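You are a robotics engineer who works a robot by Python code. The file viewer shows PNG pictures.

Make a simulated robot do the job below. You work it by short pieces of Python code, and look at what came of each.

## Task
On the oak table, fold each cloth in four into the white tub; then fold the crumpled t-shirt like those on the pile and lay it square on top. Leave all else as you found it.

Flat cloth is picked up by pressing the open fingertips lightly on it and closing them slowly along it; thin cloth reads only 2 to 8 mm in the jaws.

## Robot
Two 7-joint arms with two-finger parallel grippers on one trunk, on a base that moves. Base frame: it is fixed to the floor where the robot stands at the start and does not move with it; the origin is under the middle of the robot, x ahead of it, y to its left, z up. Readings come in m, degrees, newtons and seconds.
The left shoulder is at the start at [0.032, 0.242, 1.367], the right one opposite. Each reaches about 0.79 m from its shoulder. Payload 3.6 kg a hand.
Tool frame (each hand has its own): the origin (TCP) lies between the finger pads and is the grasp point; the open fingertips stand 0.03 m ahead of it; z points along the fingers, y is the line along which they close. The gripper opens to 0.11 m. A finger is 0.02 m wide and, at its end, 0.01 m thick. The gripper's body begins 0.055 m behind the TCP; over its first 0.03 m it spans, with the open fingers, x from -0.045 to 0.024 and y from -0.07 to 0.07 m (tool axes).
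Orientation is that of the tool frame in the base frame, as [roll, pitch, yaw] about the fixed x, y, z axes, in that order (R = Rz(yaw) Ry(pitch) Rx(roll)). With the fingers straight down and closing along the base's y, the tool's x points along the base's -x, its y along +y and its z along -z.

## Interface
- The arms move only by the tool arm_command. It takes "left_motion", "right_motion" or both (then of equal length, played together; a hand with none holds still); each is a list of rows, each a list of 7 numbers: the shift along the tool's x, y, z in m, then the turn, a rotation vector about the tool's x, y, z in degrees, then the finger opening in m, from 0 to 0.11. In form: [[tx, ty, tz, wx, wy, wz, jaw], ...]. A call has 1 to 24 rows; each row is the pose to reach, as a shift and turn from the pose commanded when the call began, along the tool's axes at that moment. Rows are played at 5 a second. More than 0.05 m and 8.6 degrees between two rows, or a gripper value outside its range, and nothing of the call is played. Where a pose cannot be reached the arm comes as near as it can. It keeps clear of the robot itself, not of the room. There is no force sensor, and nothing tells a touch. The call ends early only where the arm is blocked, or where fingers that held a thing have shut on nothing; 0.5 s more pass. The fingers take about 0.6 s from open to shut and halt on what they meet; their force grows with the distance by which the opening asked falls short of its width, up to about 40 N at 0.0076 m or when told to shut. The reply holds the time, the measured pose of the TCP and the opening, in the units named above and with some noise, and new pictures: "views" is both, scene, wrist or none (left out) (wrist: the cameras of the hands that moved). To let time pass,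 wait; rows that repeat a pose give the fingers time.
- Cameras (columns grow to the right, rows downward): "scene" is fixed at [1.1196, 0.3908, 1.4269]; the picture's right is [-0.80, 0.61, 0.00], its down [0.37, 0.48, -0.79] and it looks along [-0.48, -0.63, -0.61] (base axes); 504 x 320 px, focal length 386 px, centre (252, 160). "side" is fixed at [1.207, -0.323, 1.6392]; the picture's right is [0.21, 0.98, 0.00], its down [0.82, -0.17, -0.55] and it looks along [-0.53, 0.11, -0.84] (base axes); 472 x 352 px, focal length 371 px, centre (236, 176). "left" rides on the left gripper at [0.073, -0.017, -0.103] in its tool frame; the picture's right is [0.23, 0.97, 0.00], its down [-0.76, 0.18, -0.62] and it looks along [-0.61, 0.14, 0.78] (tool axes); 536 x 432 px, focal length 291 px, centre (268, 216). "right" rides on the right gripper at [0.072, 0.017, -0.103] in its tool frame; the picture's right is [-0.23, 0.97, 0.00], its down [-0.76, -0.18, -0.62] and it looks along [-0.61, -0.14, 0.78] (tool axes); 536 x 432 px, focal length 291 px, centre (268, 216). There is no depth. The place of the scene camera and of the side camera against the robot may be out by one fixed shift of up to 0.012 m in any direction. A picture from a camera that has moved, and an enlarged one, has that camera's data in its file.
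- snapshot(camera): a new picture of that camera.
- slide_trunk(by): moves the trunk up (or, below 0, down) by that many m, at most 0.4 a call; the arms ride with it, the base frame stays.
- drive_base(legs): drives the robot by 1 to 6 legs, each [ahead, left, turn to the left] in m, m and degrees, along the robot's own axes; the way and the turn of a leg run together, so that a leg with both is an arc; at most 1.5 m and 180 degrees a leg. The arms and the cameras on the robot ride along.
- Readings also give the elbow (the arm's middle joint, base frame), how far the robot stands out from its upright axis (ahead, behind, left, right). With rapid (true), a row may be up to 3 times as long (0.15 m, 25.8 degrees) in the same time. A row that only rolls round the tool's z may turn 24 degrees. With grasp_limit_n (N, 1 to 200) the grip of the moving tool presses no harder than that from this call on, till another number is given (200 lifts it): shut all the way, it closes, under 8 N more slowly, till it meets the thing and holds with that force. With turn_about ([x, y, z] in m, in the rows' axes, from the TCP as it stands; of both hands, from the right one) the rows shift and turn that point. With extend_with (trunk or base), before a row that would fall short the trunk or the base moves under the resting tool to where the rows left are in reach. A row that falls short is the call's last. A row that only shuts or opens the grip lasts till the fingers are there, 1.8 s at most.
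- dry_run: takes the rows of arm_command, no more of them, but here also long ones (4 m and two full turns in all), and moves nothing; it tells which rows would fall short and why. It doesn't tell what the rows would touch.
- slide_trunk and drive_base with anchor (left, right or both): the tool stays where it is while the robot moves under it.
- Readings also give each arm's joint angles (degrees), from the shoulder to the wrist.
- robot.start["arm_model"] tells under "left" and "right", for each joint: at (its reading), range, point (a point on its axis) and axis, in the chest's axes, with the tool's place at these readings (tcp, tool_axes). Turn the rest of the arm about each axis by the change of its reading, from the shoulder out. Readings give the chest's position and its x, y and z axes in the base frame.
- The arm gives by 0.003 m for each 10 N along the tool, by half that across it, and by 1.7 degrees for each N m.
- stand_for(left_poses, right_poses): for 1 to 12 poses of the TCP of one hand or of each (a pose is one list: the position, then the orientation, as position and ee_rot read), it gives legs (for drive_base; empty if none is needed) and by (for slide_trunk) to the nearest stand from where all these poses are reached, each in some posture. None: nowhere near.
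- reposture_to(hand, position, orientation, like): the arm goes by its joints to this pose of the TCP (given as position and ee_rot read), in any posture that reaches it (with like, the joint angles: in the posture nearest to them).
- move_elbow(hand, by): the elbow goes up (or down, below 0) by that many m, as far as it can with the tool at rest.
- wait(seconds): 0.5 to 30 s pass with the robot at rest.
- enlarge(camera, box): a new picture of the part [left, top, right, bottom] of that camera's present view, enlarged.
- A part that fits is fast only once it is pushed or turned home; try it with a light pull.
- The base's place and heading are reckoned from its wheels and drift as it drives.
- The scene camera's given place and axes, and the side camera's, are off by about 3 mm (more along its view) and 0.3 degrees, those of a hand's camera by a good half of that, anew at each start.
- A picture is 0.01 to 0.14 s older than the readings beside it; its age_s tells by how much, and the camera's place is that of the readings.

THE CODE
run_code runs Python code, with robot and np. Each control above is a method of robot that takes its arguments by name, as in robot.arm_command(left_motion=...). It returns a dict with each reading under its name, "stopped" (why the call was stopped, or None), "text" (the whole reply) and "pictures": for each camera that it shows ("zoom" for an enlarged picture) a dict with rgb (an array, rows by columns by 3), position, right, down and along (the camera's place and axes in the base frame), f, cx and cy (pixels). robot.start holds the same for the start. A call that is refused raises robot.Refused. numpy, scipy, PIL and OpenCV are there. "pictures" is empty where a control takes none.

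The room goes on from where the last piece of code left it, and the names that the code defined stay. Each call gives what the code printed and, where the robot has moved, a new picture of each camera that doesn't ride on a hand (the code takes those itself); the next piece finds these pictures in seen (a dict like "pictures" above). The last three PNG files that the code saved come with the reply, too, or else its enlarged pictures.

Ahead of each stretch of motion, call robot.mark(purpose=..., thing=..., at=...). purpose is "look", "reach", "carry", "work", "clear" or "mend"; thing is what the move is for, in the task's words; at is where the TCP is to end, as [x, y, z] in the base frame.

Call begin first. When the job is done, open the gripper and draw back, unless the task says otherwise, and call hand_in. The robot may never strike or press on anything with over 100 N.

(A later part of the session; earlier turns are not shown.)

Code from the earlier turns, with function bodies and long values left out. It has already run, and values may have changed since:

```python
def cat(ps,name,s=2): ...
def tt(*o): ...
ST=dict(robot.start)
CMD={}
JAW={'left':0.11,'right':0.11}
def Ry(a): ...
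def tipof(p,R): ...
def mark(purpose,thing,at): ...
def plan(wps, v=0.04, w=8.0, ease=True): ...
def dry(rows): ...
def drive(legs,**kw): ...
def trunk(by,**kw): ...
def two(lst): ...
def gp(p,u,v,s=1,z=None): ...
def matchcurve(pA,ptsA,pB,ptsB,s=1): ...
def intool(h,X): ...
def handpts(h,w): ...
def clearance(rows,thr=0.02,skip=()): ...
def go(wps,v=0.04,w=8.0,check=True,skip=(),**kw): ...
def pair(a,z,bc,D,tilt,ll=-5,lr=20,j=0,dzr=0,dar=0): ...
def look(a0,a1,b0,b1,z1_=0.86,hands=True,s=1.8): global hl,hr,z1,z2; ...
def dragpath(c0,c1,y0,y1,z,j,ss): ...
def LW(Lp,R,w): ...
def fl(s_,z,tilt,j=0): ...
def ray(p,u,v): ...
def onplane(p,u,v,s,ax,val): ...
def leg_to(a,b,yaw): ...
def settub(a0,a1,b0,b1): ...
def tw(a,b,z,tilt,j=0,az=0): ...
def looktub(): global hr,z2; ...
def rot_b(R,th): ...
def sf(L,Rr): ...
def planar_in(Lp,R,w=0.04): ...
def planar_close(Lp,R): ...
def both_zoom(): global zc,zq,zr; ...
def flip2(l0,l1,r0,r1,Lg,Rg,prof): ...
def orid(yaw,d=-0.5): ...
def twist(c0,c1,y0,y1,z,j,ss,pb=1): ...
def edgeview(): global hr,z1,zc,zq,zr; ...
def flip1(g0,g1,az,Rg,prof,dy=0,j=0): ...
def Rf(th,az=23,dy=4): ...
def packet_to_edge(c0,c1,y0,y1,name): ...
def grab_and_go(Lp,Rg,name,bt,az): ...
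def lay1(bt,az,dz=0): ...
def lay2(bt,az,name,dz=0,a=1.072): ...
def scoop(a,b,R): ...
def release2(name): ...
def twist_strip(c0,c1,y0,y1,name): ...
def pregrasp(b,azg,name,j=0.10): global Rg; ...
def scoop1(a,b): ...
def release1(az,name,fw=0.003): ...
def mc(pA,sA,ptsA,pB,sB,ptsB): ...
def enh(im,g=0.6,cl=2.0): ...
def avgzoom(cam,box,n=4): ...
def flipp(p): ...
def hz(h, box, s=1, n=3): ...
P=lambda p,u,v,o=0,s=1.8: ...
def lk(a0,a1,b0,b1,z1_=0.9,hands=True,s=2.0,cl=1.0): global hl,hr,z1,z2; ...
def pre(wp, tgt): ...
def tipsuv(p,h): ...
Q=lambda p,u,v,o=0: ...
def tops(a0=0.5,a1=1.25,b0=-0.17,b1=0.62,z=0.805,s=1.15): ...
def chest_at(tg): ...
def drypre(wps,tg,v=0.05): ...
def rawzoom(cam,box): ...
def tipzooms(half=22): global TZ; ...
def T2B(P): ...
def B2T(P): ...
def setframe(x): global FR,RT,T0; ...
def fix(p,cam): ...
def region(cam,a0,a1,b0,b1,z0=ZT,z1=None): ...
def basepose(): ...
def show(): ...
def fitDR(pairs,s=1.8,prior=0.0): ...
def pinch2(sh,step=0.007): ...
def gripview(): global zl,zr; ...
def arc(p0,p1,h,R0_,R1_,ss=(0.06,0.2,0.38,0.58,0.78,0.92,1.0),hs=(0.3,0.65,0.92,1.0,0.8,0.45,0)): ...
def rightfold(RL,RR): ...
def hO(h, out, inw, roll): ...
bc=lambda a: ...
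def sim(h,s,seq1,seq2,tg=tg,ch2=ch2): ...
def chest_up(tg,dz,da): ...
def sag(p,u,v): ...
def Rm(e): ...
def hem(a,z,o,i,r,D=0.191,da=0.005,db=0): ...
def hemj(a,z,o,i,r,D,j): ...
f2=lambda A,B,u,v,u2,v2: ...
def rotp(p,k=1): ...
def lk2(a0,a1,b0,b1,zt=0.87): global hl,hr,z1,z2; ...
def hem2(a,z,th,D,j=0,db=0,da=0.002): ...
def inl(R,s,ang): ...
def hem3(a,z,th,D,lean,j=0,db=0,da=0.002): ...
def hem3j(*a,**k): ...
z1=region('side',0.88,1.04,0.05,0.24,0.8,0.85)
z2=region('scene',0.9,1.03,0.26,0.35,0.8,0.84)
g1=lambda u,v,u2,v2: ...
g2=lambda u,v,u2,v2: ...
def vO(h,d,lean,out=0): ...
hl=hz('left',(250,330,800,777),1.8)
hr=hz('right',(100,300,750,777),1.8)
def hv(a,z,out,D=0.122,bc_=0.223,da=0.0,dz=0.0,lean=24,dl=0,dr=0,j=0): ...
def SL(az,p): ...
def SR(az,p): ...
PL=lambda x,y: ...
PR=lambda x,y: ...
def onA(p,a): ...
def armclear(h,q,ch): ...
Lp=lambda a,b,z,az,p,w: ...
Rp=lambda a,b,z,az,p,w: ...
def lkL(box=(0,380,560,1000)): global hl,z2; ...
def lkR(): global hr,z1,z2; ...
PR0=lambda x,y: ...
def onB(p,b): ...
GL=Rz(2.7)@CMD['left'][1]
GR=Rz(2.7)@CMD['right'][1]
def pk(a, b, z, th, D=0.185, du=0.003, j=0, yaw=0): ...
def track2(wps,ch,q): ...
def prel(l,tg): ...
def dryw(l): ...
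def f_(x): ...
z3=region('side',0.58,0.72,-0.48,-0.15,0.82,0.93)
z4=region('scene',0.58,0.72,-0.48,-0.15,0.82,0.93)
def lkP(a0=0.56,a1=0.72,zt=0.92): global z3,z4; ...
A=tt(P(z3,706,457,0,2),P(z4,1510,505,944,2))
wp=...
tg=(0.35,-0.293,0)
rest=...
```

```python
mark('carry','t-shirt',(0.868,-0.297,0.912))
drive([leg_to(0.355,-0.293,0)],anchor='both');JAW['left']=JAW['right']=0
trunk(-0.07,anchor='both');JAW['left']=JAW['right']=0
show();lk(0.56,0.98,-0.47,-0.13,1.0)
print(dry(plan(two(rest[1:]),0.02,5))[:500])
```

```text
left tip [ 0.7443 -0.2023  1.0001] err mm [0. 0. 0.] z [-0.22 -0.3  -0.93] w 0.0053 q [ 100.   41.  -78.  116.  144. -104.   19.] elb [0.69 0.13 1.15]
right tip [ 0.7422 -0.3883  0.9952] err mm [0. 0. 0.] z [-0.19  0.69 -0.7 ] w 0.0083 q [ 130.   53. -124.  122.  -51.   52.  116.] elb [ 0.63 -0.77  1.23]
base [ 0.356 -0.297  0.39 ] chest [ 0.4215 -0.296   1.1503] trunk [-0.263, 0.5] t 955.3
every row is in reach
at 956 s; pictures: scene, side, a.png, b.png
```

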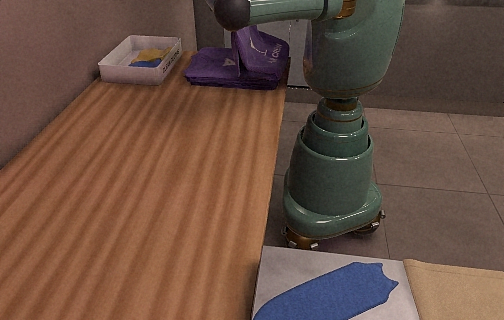

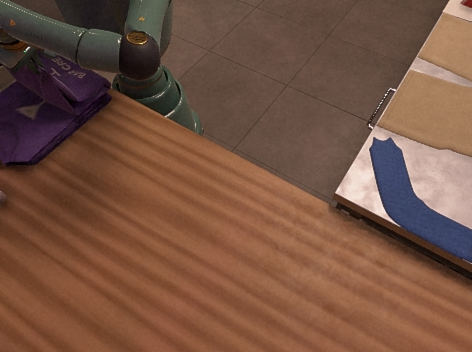

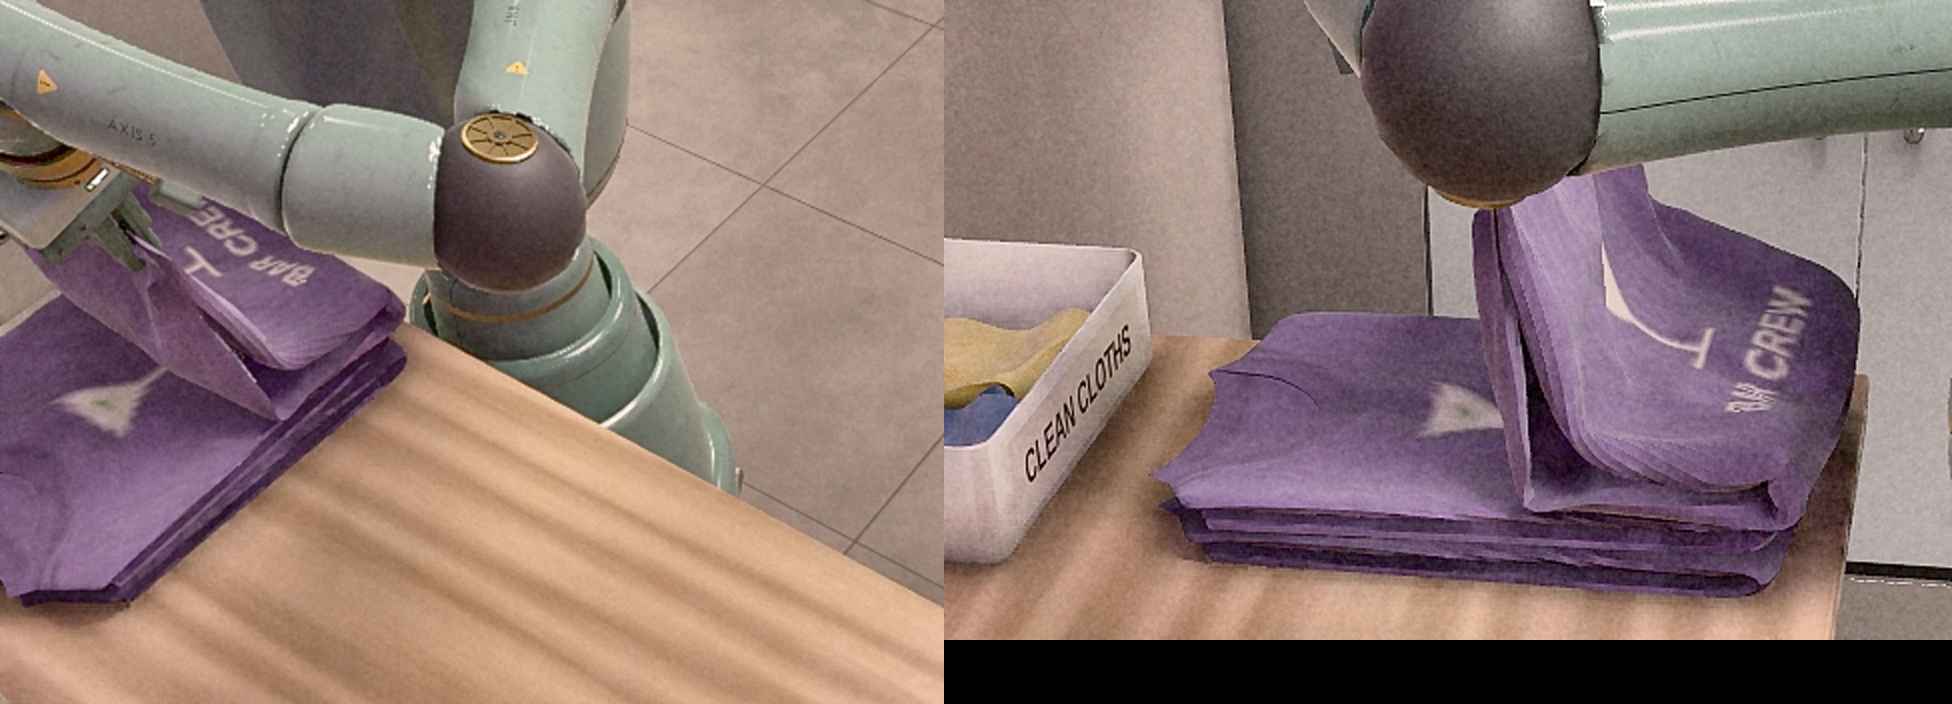

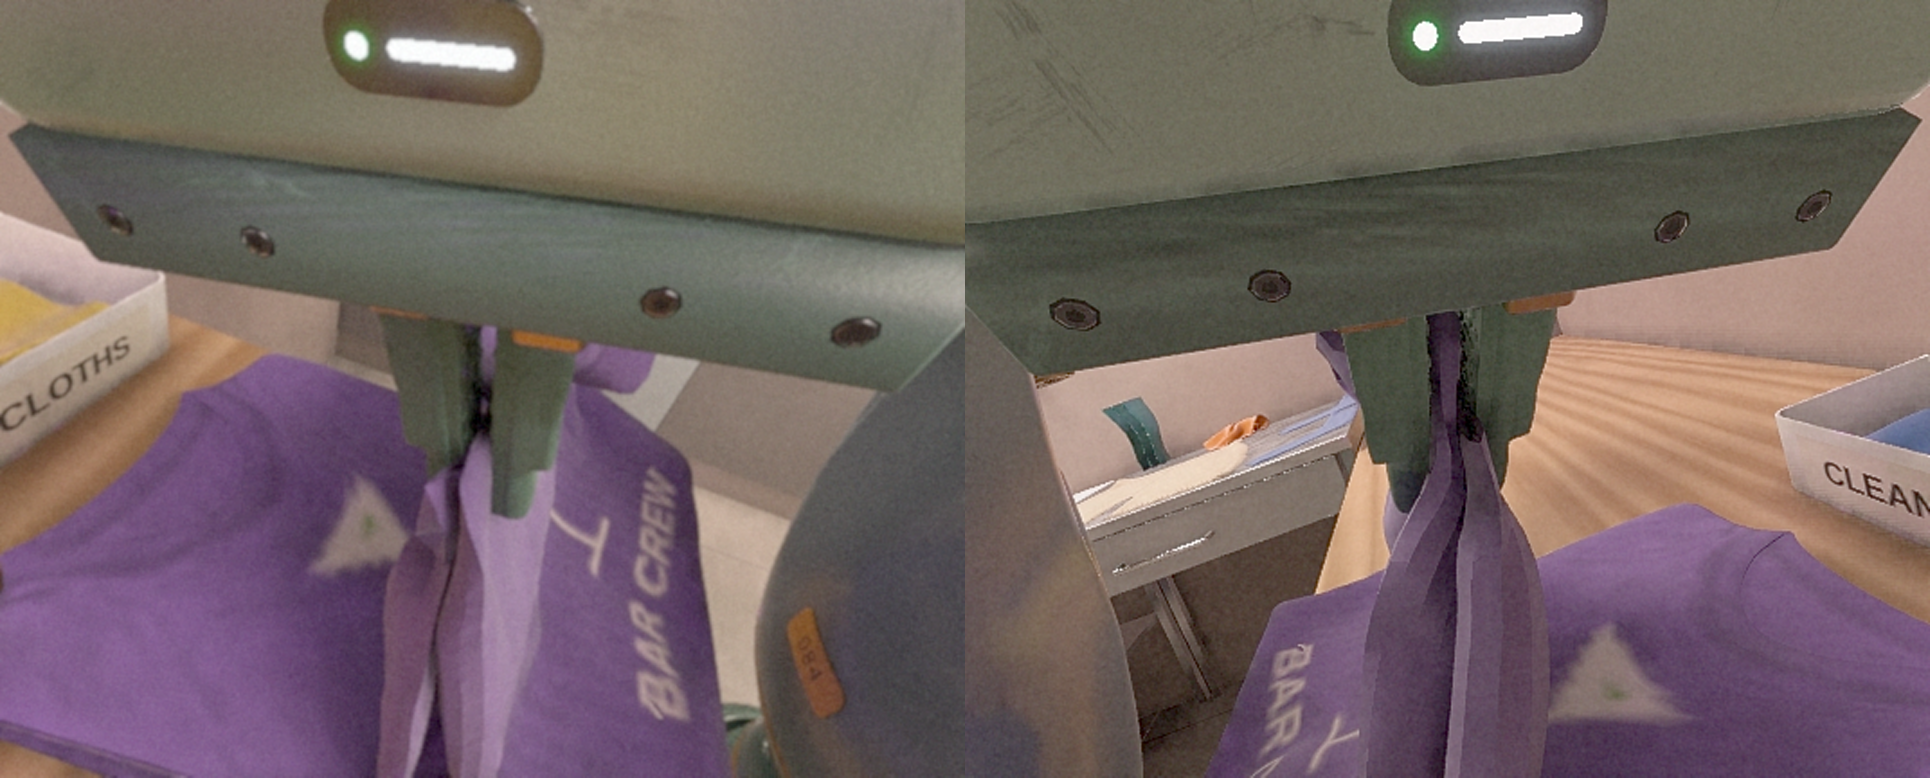

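```python
print('olive',gp(hl,369,524,1.8,0.8307),gp(hr,1612-965,691,1.8,0.8307),tt(P(hl,369,524),P(hr,1612,691,965)),'tubR',gp(hl,162,272,1.8,0.868),'tubL',gp(hr,1777-965,413,1.8,0.868))
print('R fold',onB(P(z2,1858,300,944,2),-0.44),onB(P(z2,1850,390,944,2),-0.3))
go(two([pk(0.79,-0.296,0.956,101,yaw=0.5),pk(0.83,-0.296,0.918,106,yaw=1),pk(0.856,-0.297,0.888,112,yaw=1)]),v=[0.016,0.014,0.01],w=4)
show();lk(0.56,0.98,-0.47,-0.13,0.92)
```

```text
olive [ 0.7884 -0.3012  0.8307] [ 0.7787 -0.3023  0.8307] (array([ 0.7837, -0.301 ,  0.8301]), array([0.0048, 0.0048])) tubR [ 1.0158 -0.431   0.868 ] tubL [ 0.9987 -0.1523  0.868 ]
R fold [ 0.5717 -0.44    0.8564] [ 0.568  -0.3     0.8583]
left tip [ 0.8555 -0.2049  0.89  ] err mm [-0.4 -0.5 -0.6] z [-0.45 -0.3  -0.84] w 0.0053 q [  89.   24.  -83.   70.  150. -116.   -2.] elb [0.73 0.05 1.09]
right tip [ 0.8559 -0.3888  0.8852] err mm [-0.3  0.7 -0.2] z [-0.38  0.68 -0.63] w 0.0086 q [ 104.   32. -120.   75.  -44.   78.   87.] elb [ 0.72 -0.68  1.15]
base [ 0.356 -0.297  0.39 ] chest [ 0.4216 -0.296   1.1502] trunk [-0.263, 0.5] t 959.0
at 959 s; pictures: scene, side, a.png, b.png
```

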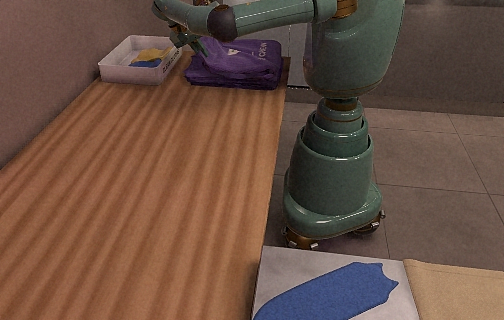

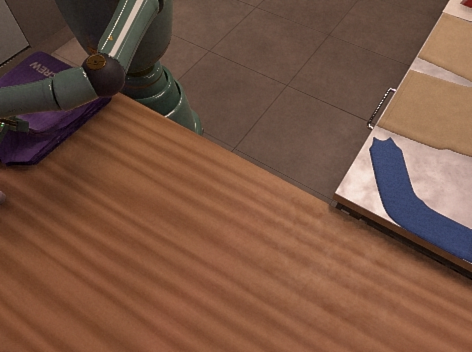

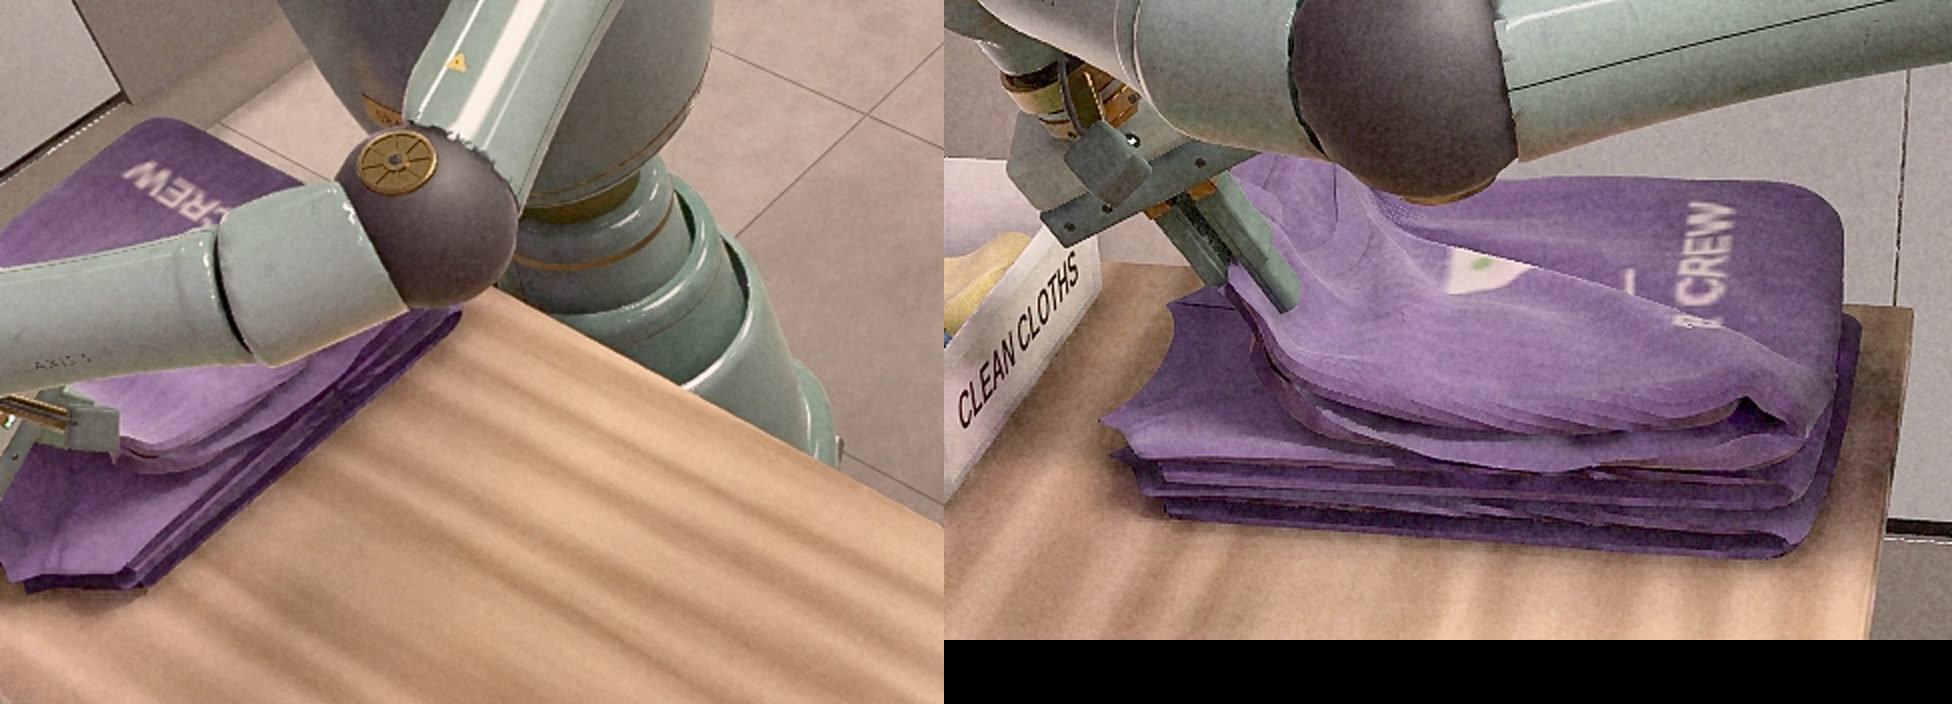

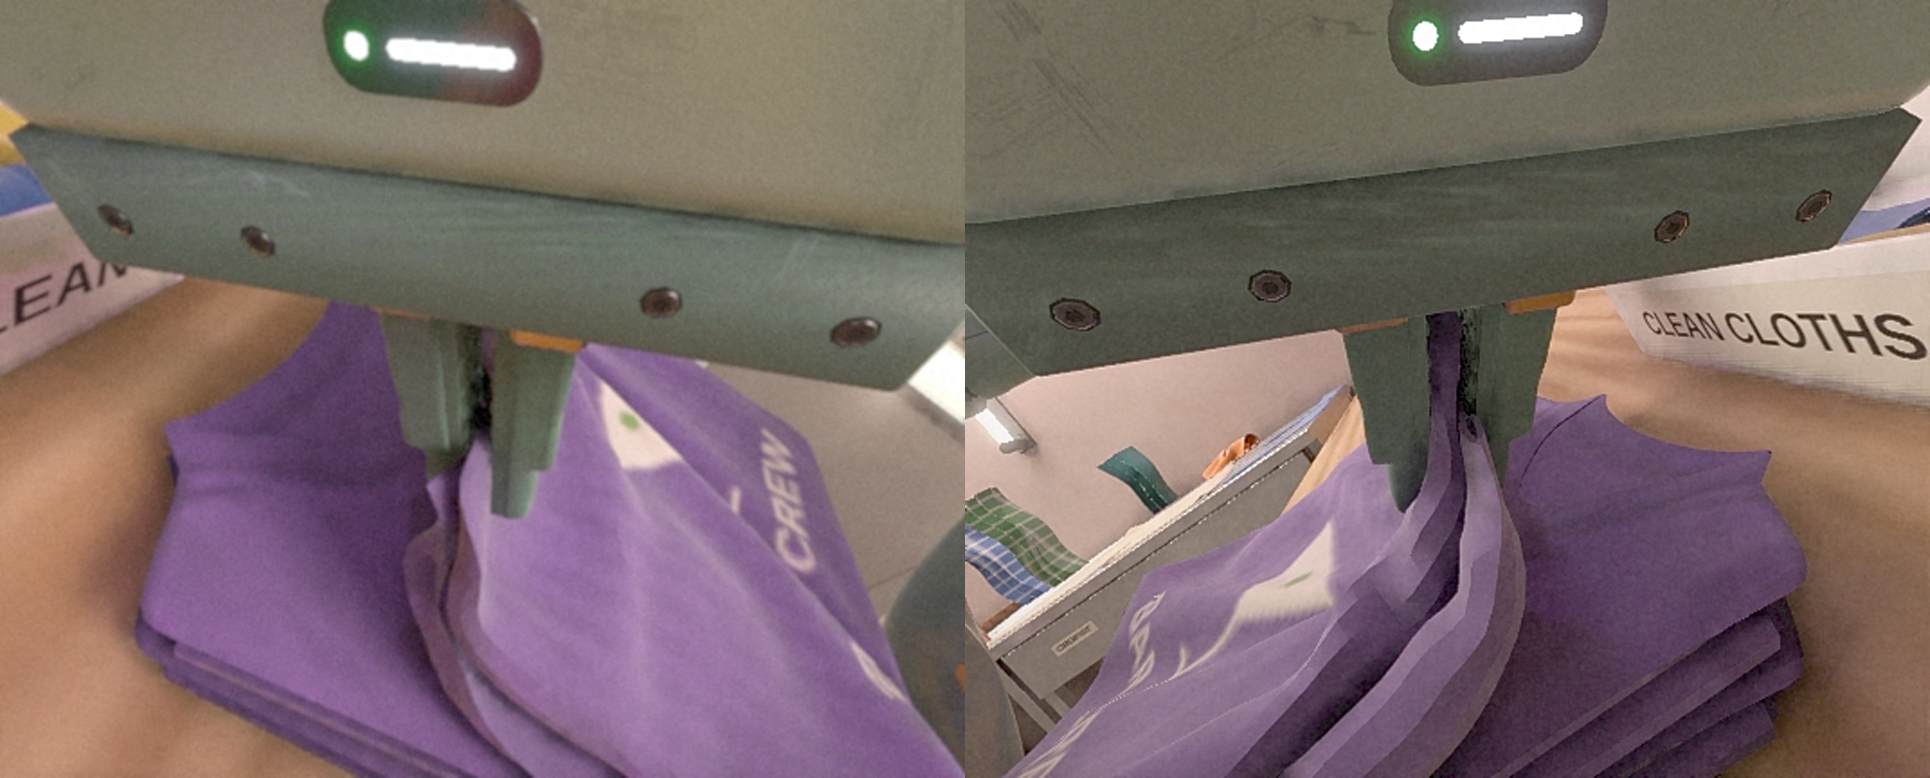

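```python
for th in (124,132,140,148):
    wp=[pk(0.868,-0.297,0.87,(112+th)/2,yaw=1),pk(0.876,-0.297,0.857,th,yaw=1)]
    t=np.radians(th+6);u=np.array([-np.cos(t),0,np.sin(t)])
    wp.append(pk(0.876+0.03*u[0],-0.297,0.857+0.03*u[2],th,D=0.21,yaw=1,j=0.03))
    rows=plan(two(wp),0.01,4);print(th,dry(rows)[:330],clearance(rows,thr=0.03))
```

```text
124 every row is in reach {('left', 'tubN'): (0.027, 7), ('left', 'tubL'): (0.03, 7), ('right', 'pile'): (0.023, 4), ('right', 'tubN'): (0.025, 5), ('right', 'tubR'): (0.029, 7)}
132 left hand would fall short: row 6, 7, 8, 9, 10 (row 6: joint 5 at its end (1 is at the shoulder); short by 0.006 m and 3.0 degrees; the last pose is in reach with the trunk moved by -0.15 m; with extend_with the robot looks for a place from which the rows are in reach) {('left', 'tubN'): (0.012, 6), ('left', 'tubL'): (0.015, 6), ('right', 'pile'): (0.018, 4), ('right', 'tubN'): (0.011, 5), ('right', 'tubR'): (0.013, 5)}
140 left hand would fall short: row 6, 7, 8, 9, 10, 11, 12 (row 6: joint 4, 5, 6 at its end (1 is at the shoulder); short by 0.004 m and 3.0 degrees; the last pose is in reach with the trunk moved by -0.2 m; with extend_with the robot looks for a place from which the rows are in reach)
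right hand would fall short: row 9, 10, 11, 12  {('left', 'tubN'): (-0.002, 8), ('left', 'tubL'): (-0.0, 10), ('right', 'pile'): (0.015, 7), ('right', 'tubN'): (-0.002, 11), ('right', 'tubR'): (-0.001, 11), ('right', 'table'): (0.02, 7)}
148 left hand would fall short: row 5, 6, 7, 8, 9, 10, 11, 12, 13, 14 (row 5: joint 5 at its end (1 is at the shoulder); short by 0.004 m and 3.0 degrees; the last pose is in reach with the trunk moved by -0.25 m; with extend_with the robot looks for a place from which the rows are in reach)
right hand would fall short: row 9, 10, 1 {('left', 'tubN'): (-0.005, 9), ('left', 'tubL'): (-0.0, 12), ('left', 'pile'): (0.029, 8), ('left', 'table'): (0.027, 9), ('right', 'pile'): (0.011, 9), ('right', 'tubN'): (-0.006, 13), ('right', 'tubR'): (-0.001, 13), ('right', 'table'): (0.01, 9)}
at 959 s; pictures: scene, side
```

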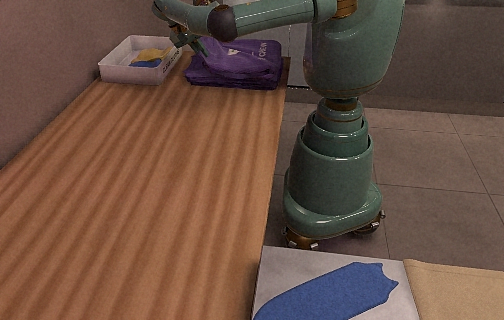

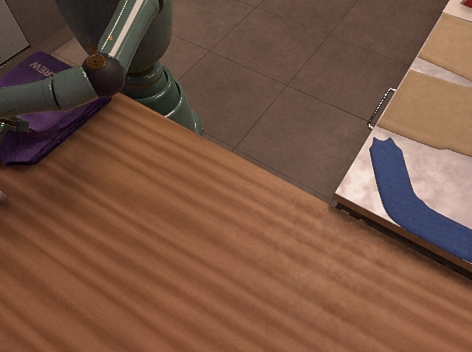

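```python
print('olive',tt(P(hl,628,421),P(hr,1298,581,965),P(z2,1480,265,944,2)))
print('W',tt(P(hl,785,432),P(z2,1715,205,944,2),P(z1,135,172,0,2)))
print('L fold top',tt(P(hr,1142,575,965),P(z2,1745,398,944,2)))
print('R fold',tt(P(z1,152,118,0,2),P(z2,1825,190,944,2)))
hl2=hz('left',(480,330,965,777),1.8);hr2=hz('right',(0,400,500,777),1.8)
cat([enh(hl2['rgb'],0.7,1.5),enh(hr2['rgb'],0.55,1.5)],'b.png',1.8)
z4=region('scene',0.57,0.9,-0.46,-0.15,0.81,0.9);cat([enh(z4['rgb'],0.55,1.5)],'a.png',3.4)
```

```text
olive (array([ 0.7758, -0.3282,  0.8656]), array([0.0024, 0.0034, 0.0026]))
W (array([ 0.668 , -0.3902,  0.8813]), array([0.0034, 0.0027, 0.004 ]))
L fold top (array([ 0.6215, -0.1715,  0.8816]), array([0.0097, 0.0097]))
R fold (array([ 0.6143, -0.4475,  0.8674]), array([0.0022, 0.0022]))
at 959 s; pictures: b.png, a.png
```

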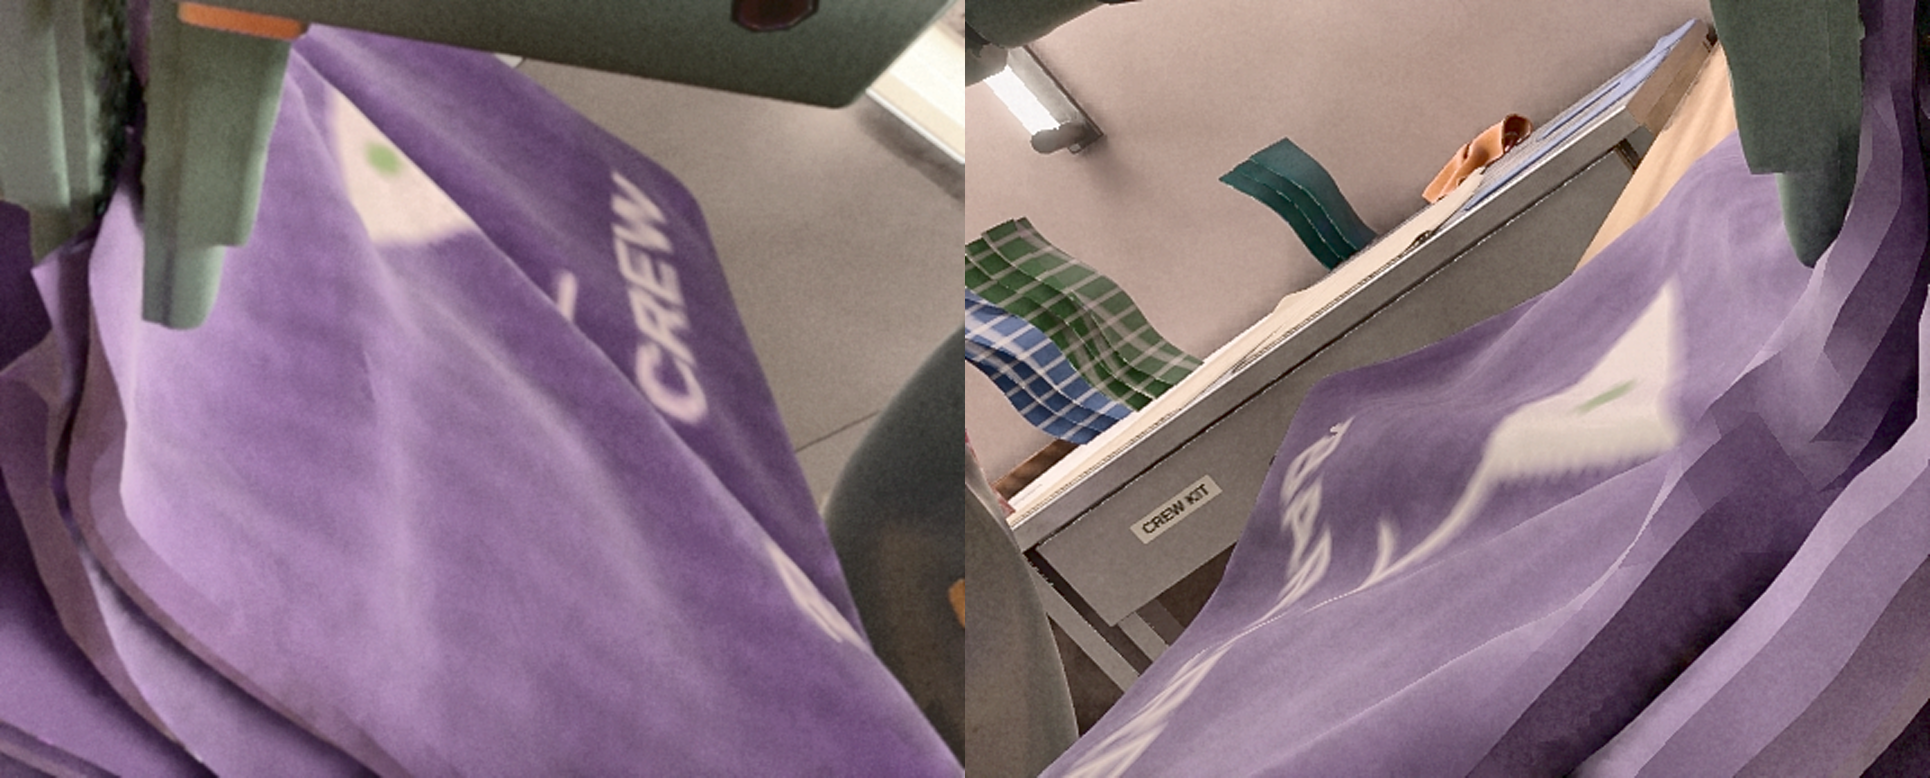

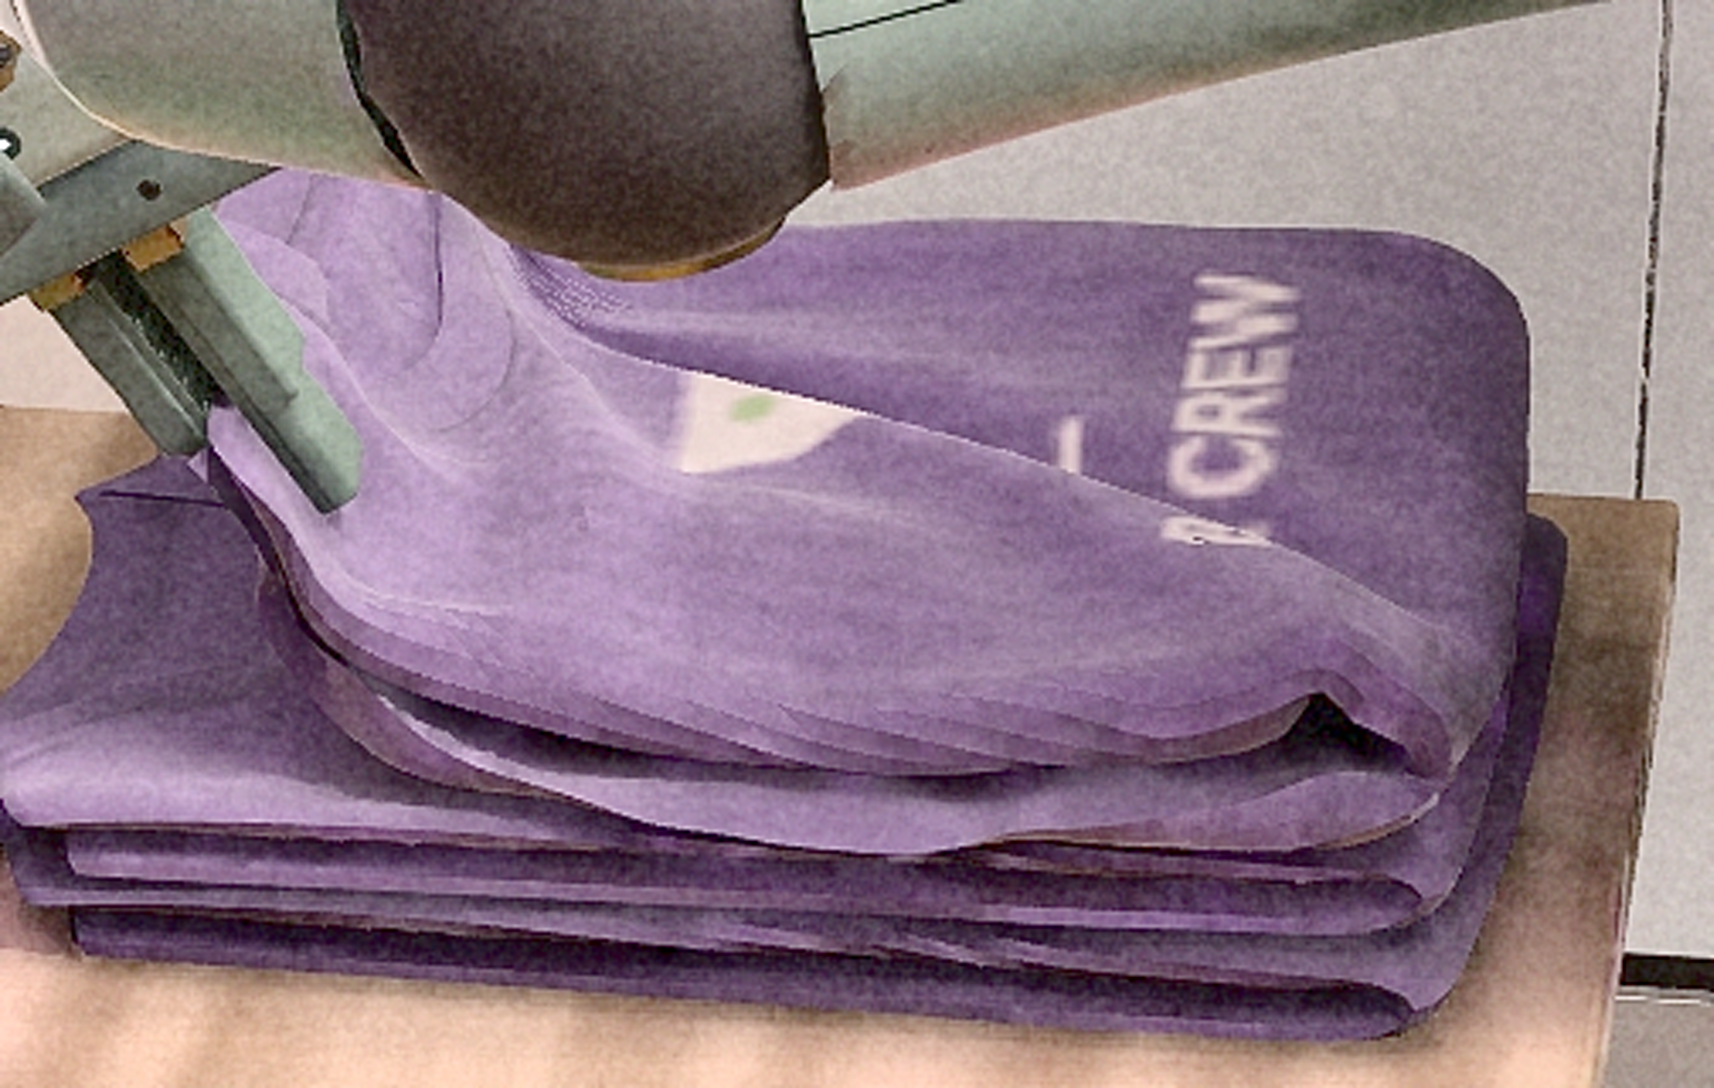

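```python
mark('carry','t-shirt',(0.895,-0.289,0.877))
go(two([pk(0.868,-0.292,0.871,118,du=0.005,yaw=1),pk(0.877,-0.289,0.856,124,du=0.006,D=0.188,yaw=0)]),v=0.007,w=3)
show();lk(0.56,0.98,-0.47,-0.13,0.92)
z4=region('scene',0.57,0.95,-0.46,-0.15,0.81,0.9);cat([enh(z4['rgb'],0.55,1.5)],'c.png',3.4)
```

```text
clearance {('right', 'pile'): (0.017, 7)}
left tip [ 0.8803 -0.1954  0.8607] err mm [-0.6 -0.5  0.1] z [-0.62 -0.29 -0.73] w 0.0053 q [  86.    7.  -80.   31.  164. -141.   -4.] elb [ 0.74 -0.04  1.07]
right tip [ 0.8718 -0.3828  0.8532] err mm [-1.2  0.1  1.6] z [-0.49  0.69 -0.53] w 0.0069 q [  95.   21. -121.   52.  -44.   98.   78.] elb [ 0.74 -0.63  1.1 ]
base [ 0.356 -0.297  0.39 ] chest [ 0.4213 -0.2961  1.1493] trunk [-0.263, 0.5] t 961.8
at 962 s; pictures: scene, side, a.png, b.png, c.png
```

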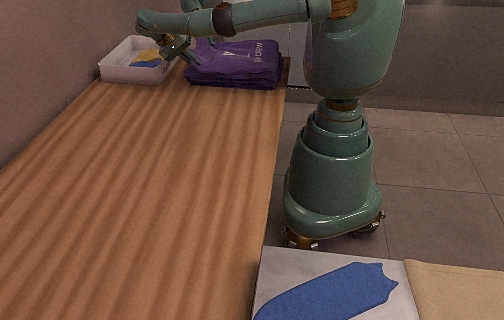

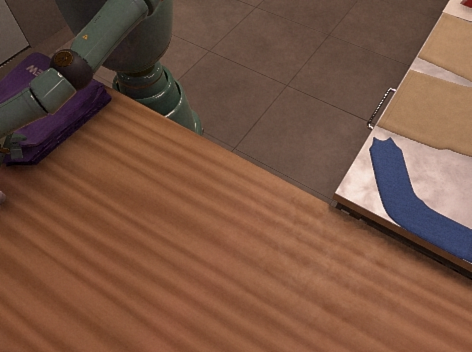

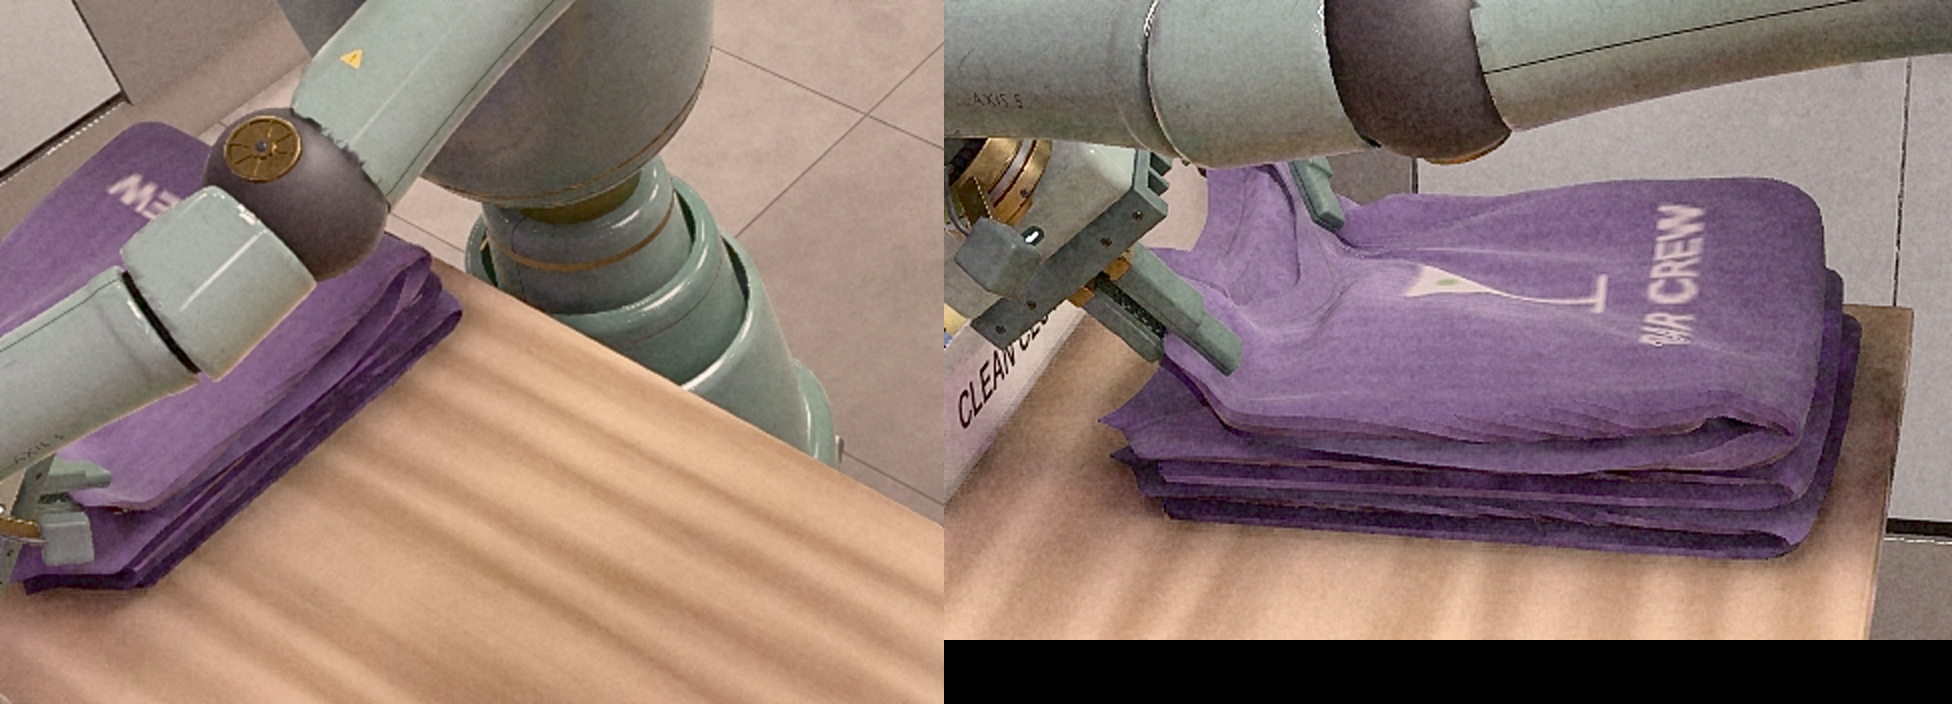

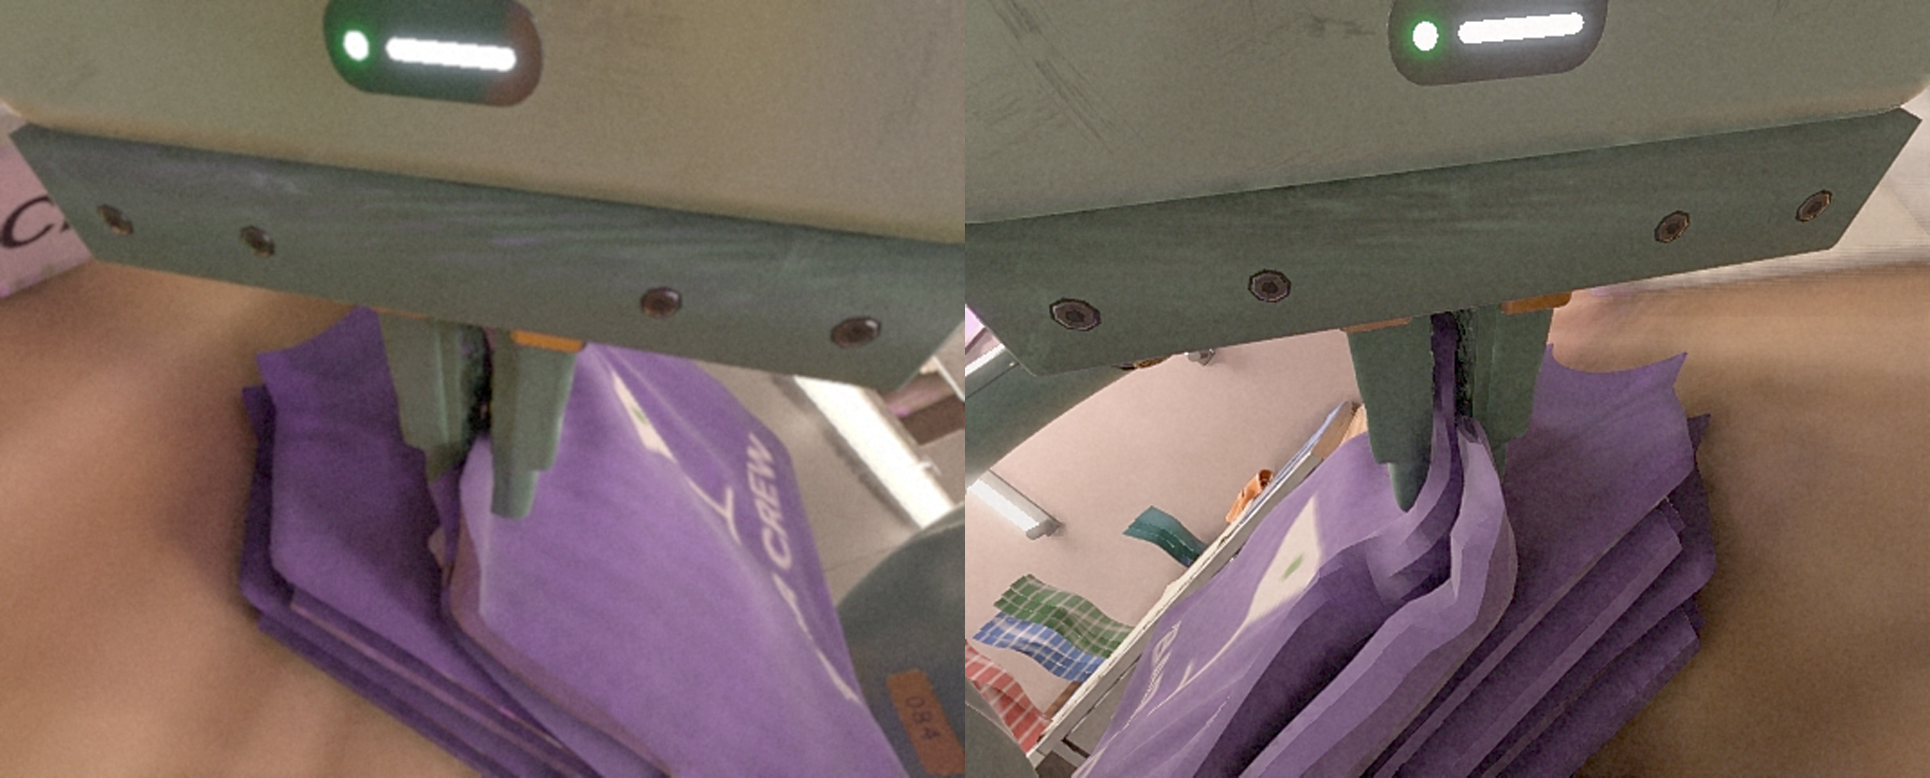

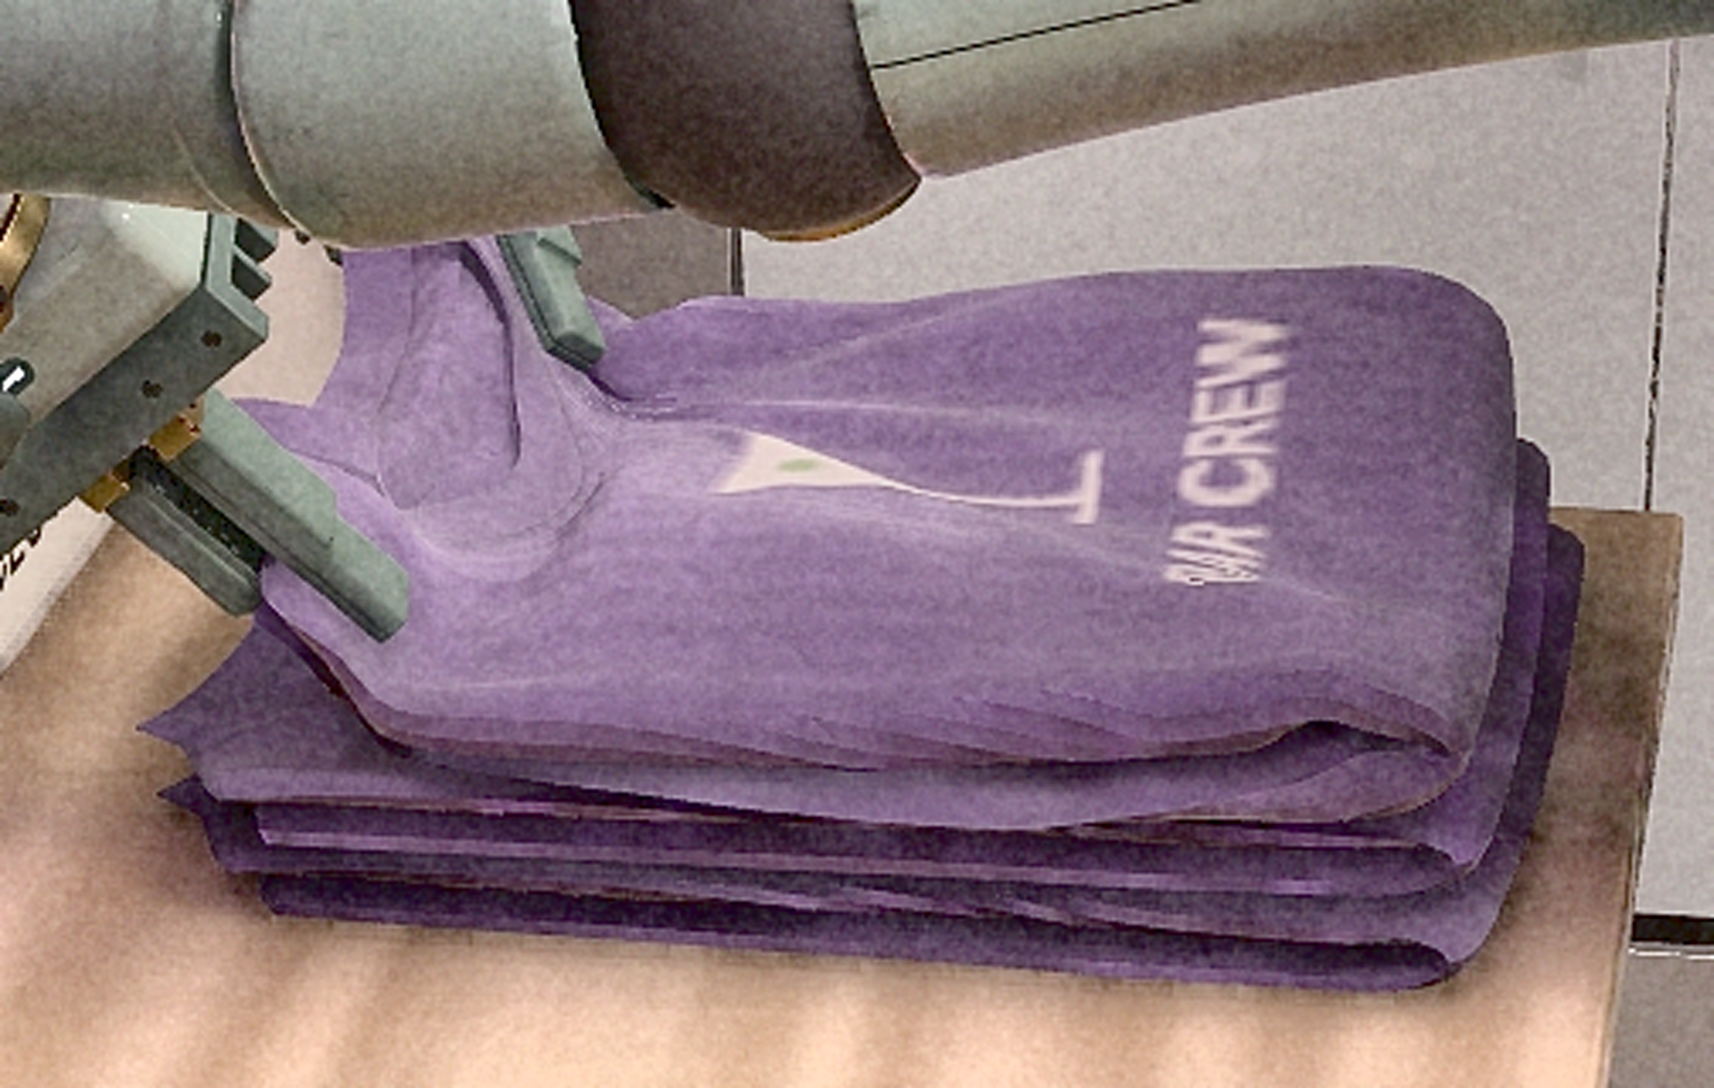

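```python
def Rth(h,th): return Ry(th)@(GL if h=='left' else GR)
lp={}
for h in ('left','right'):
    R_=CMD[h][1];u=R_[:,1]*np.sign(R_[2,1]);lp[h]=tipof(*CMD[h])-u*ST[h+'_width']/2
V=lambda *x:np.array(x)
relp={'left':[LW(lp['left']+V(0,0,-0.002),Rth('left',124),0.018),LW(lp['left']+V(0.006,0.003,-0.002),Rth('left',122),0.034),LW(lp['left']+V(0.026,0.022,0.006),Rth('left',116),0.04),LW(lp['left']+V(0.042,0.05,0.016),Rth('left',108),0.04),LW(lp['left']+V(0.04,0.075,0.06),Rth('left',98),0.04)],
      'right':[LW(lp['right']+V(0,0,0),Rth('right',124),0.02),LW(lp['right']+V(0.005,-0.005,0.001),Rth('right',122),0.036),LW(lp['right']+V(0.024,-0.03,0.009),Rth('right',116),0.042),LW(lp['right']+V(0.04,-0.062,0.02),Rth('right',108),0.042),LW(lp['right']+V(0.038,-0.085,0.065),Rth('right',98),0.042)]}
print(lp)
rows=plan(relp,[0.006,0.006,0.009,0.011,0.018],4);print(dry(rows)[:500],clearance(rows,thr=0.03))
```

```text
{'left': array([ 0.8829, -0.1951,  0.8589]), 'right': array([ 0.8758, -0.3828,  0.8493])}
every row is in reach {('left', 'tubN'): (0.028, 0), ('left', 'tubL'): (0.03, 0), ('right', 'pile'): (0.015, 1)}
at 962 s; pictures: scene, side
```

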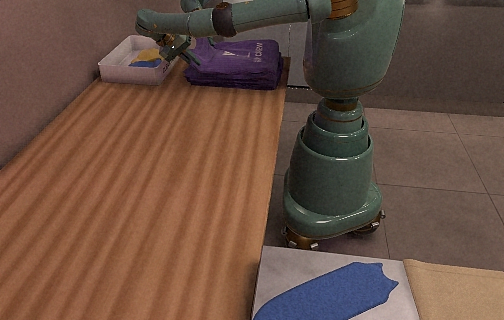

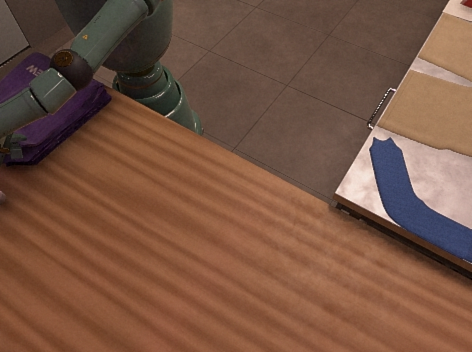

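```python
mark('clear','t-shirt',(0.92,-0.29,0.945))
go(relp,v=[0.006,0.006,0.009,0.011,0.018],w=4)
show();lk(0.56,0.98,-0.47,-0.13,0.92)
z4=region('scene',0.57,0.97,-0.46,-0.15,0.81,0.9);cat([enh(z4['rgb'],0.55,1.5)],'c.png',3.4)
```

```text
clearance {('right', 'pile'): (0.015, 1)}
left tip [ 0.9035 -0.1194  0.9228] err mm [ 0.   0.  -0.8] z [-0.24 -0.29 -0.93] w 0.0386 q [  87.   33.  -70.   74.  140. -122.   -7.] elb [0.71 0.1  1.09]
right tip [ 0.8928 -0.4696  0.9183] err mm [-0.7 -0.4 -0.5] z [-0.2   0.69 -0.7 ] w 0.0422 q [ 110.   43. -121.   77.  -49.   77.   78.] elb [ 0.69 -0.73  1.17]
base [ 0.356 -0.297  0.39 ] chest [ 0.4218 -0.2959  1.1496] trunk [-0.263, 0.5] t 965.5
at 965 s; pictures: scene, side, a.png, b.png, c.png
```

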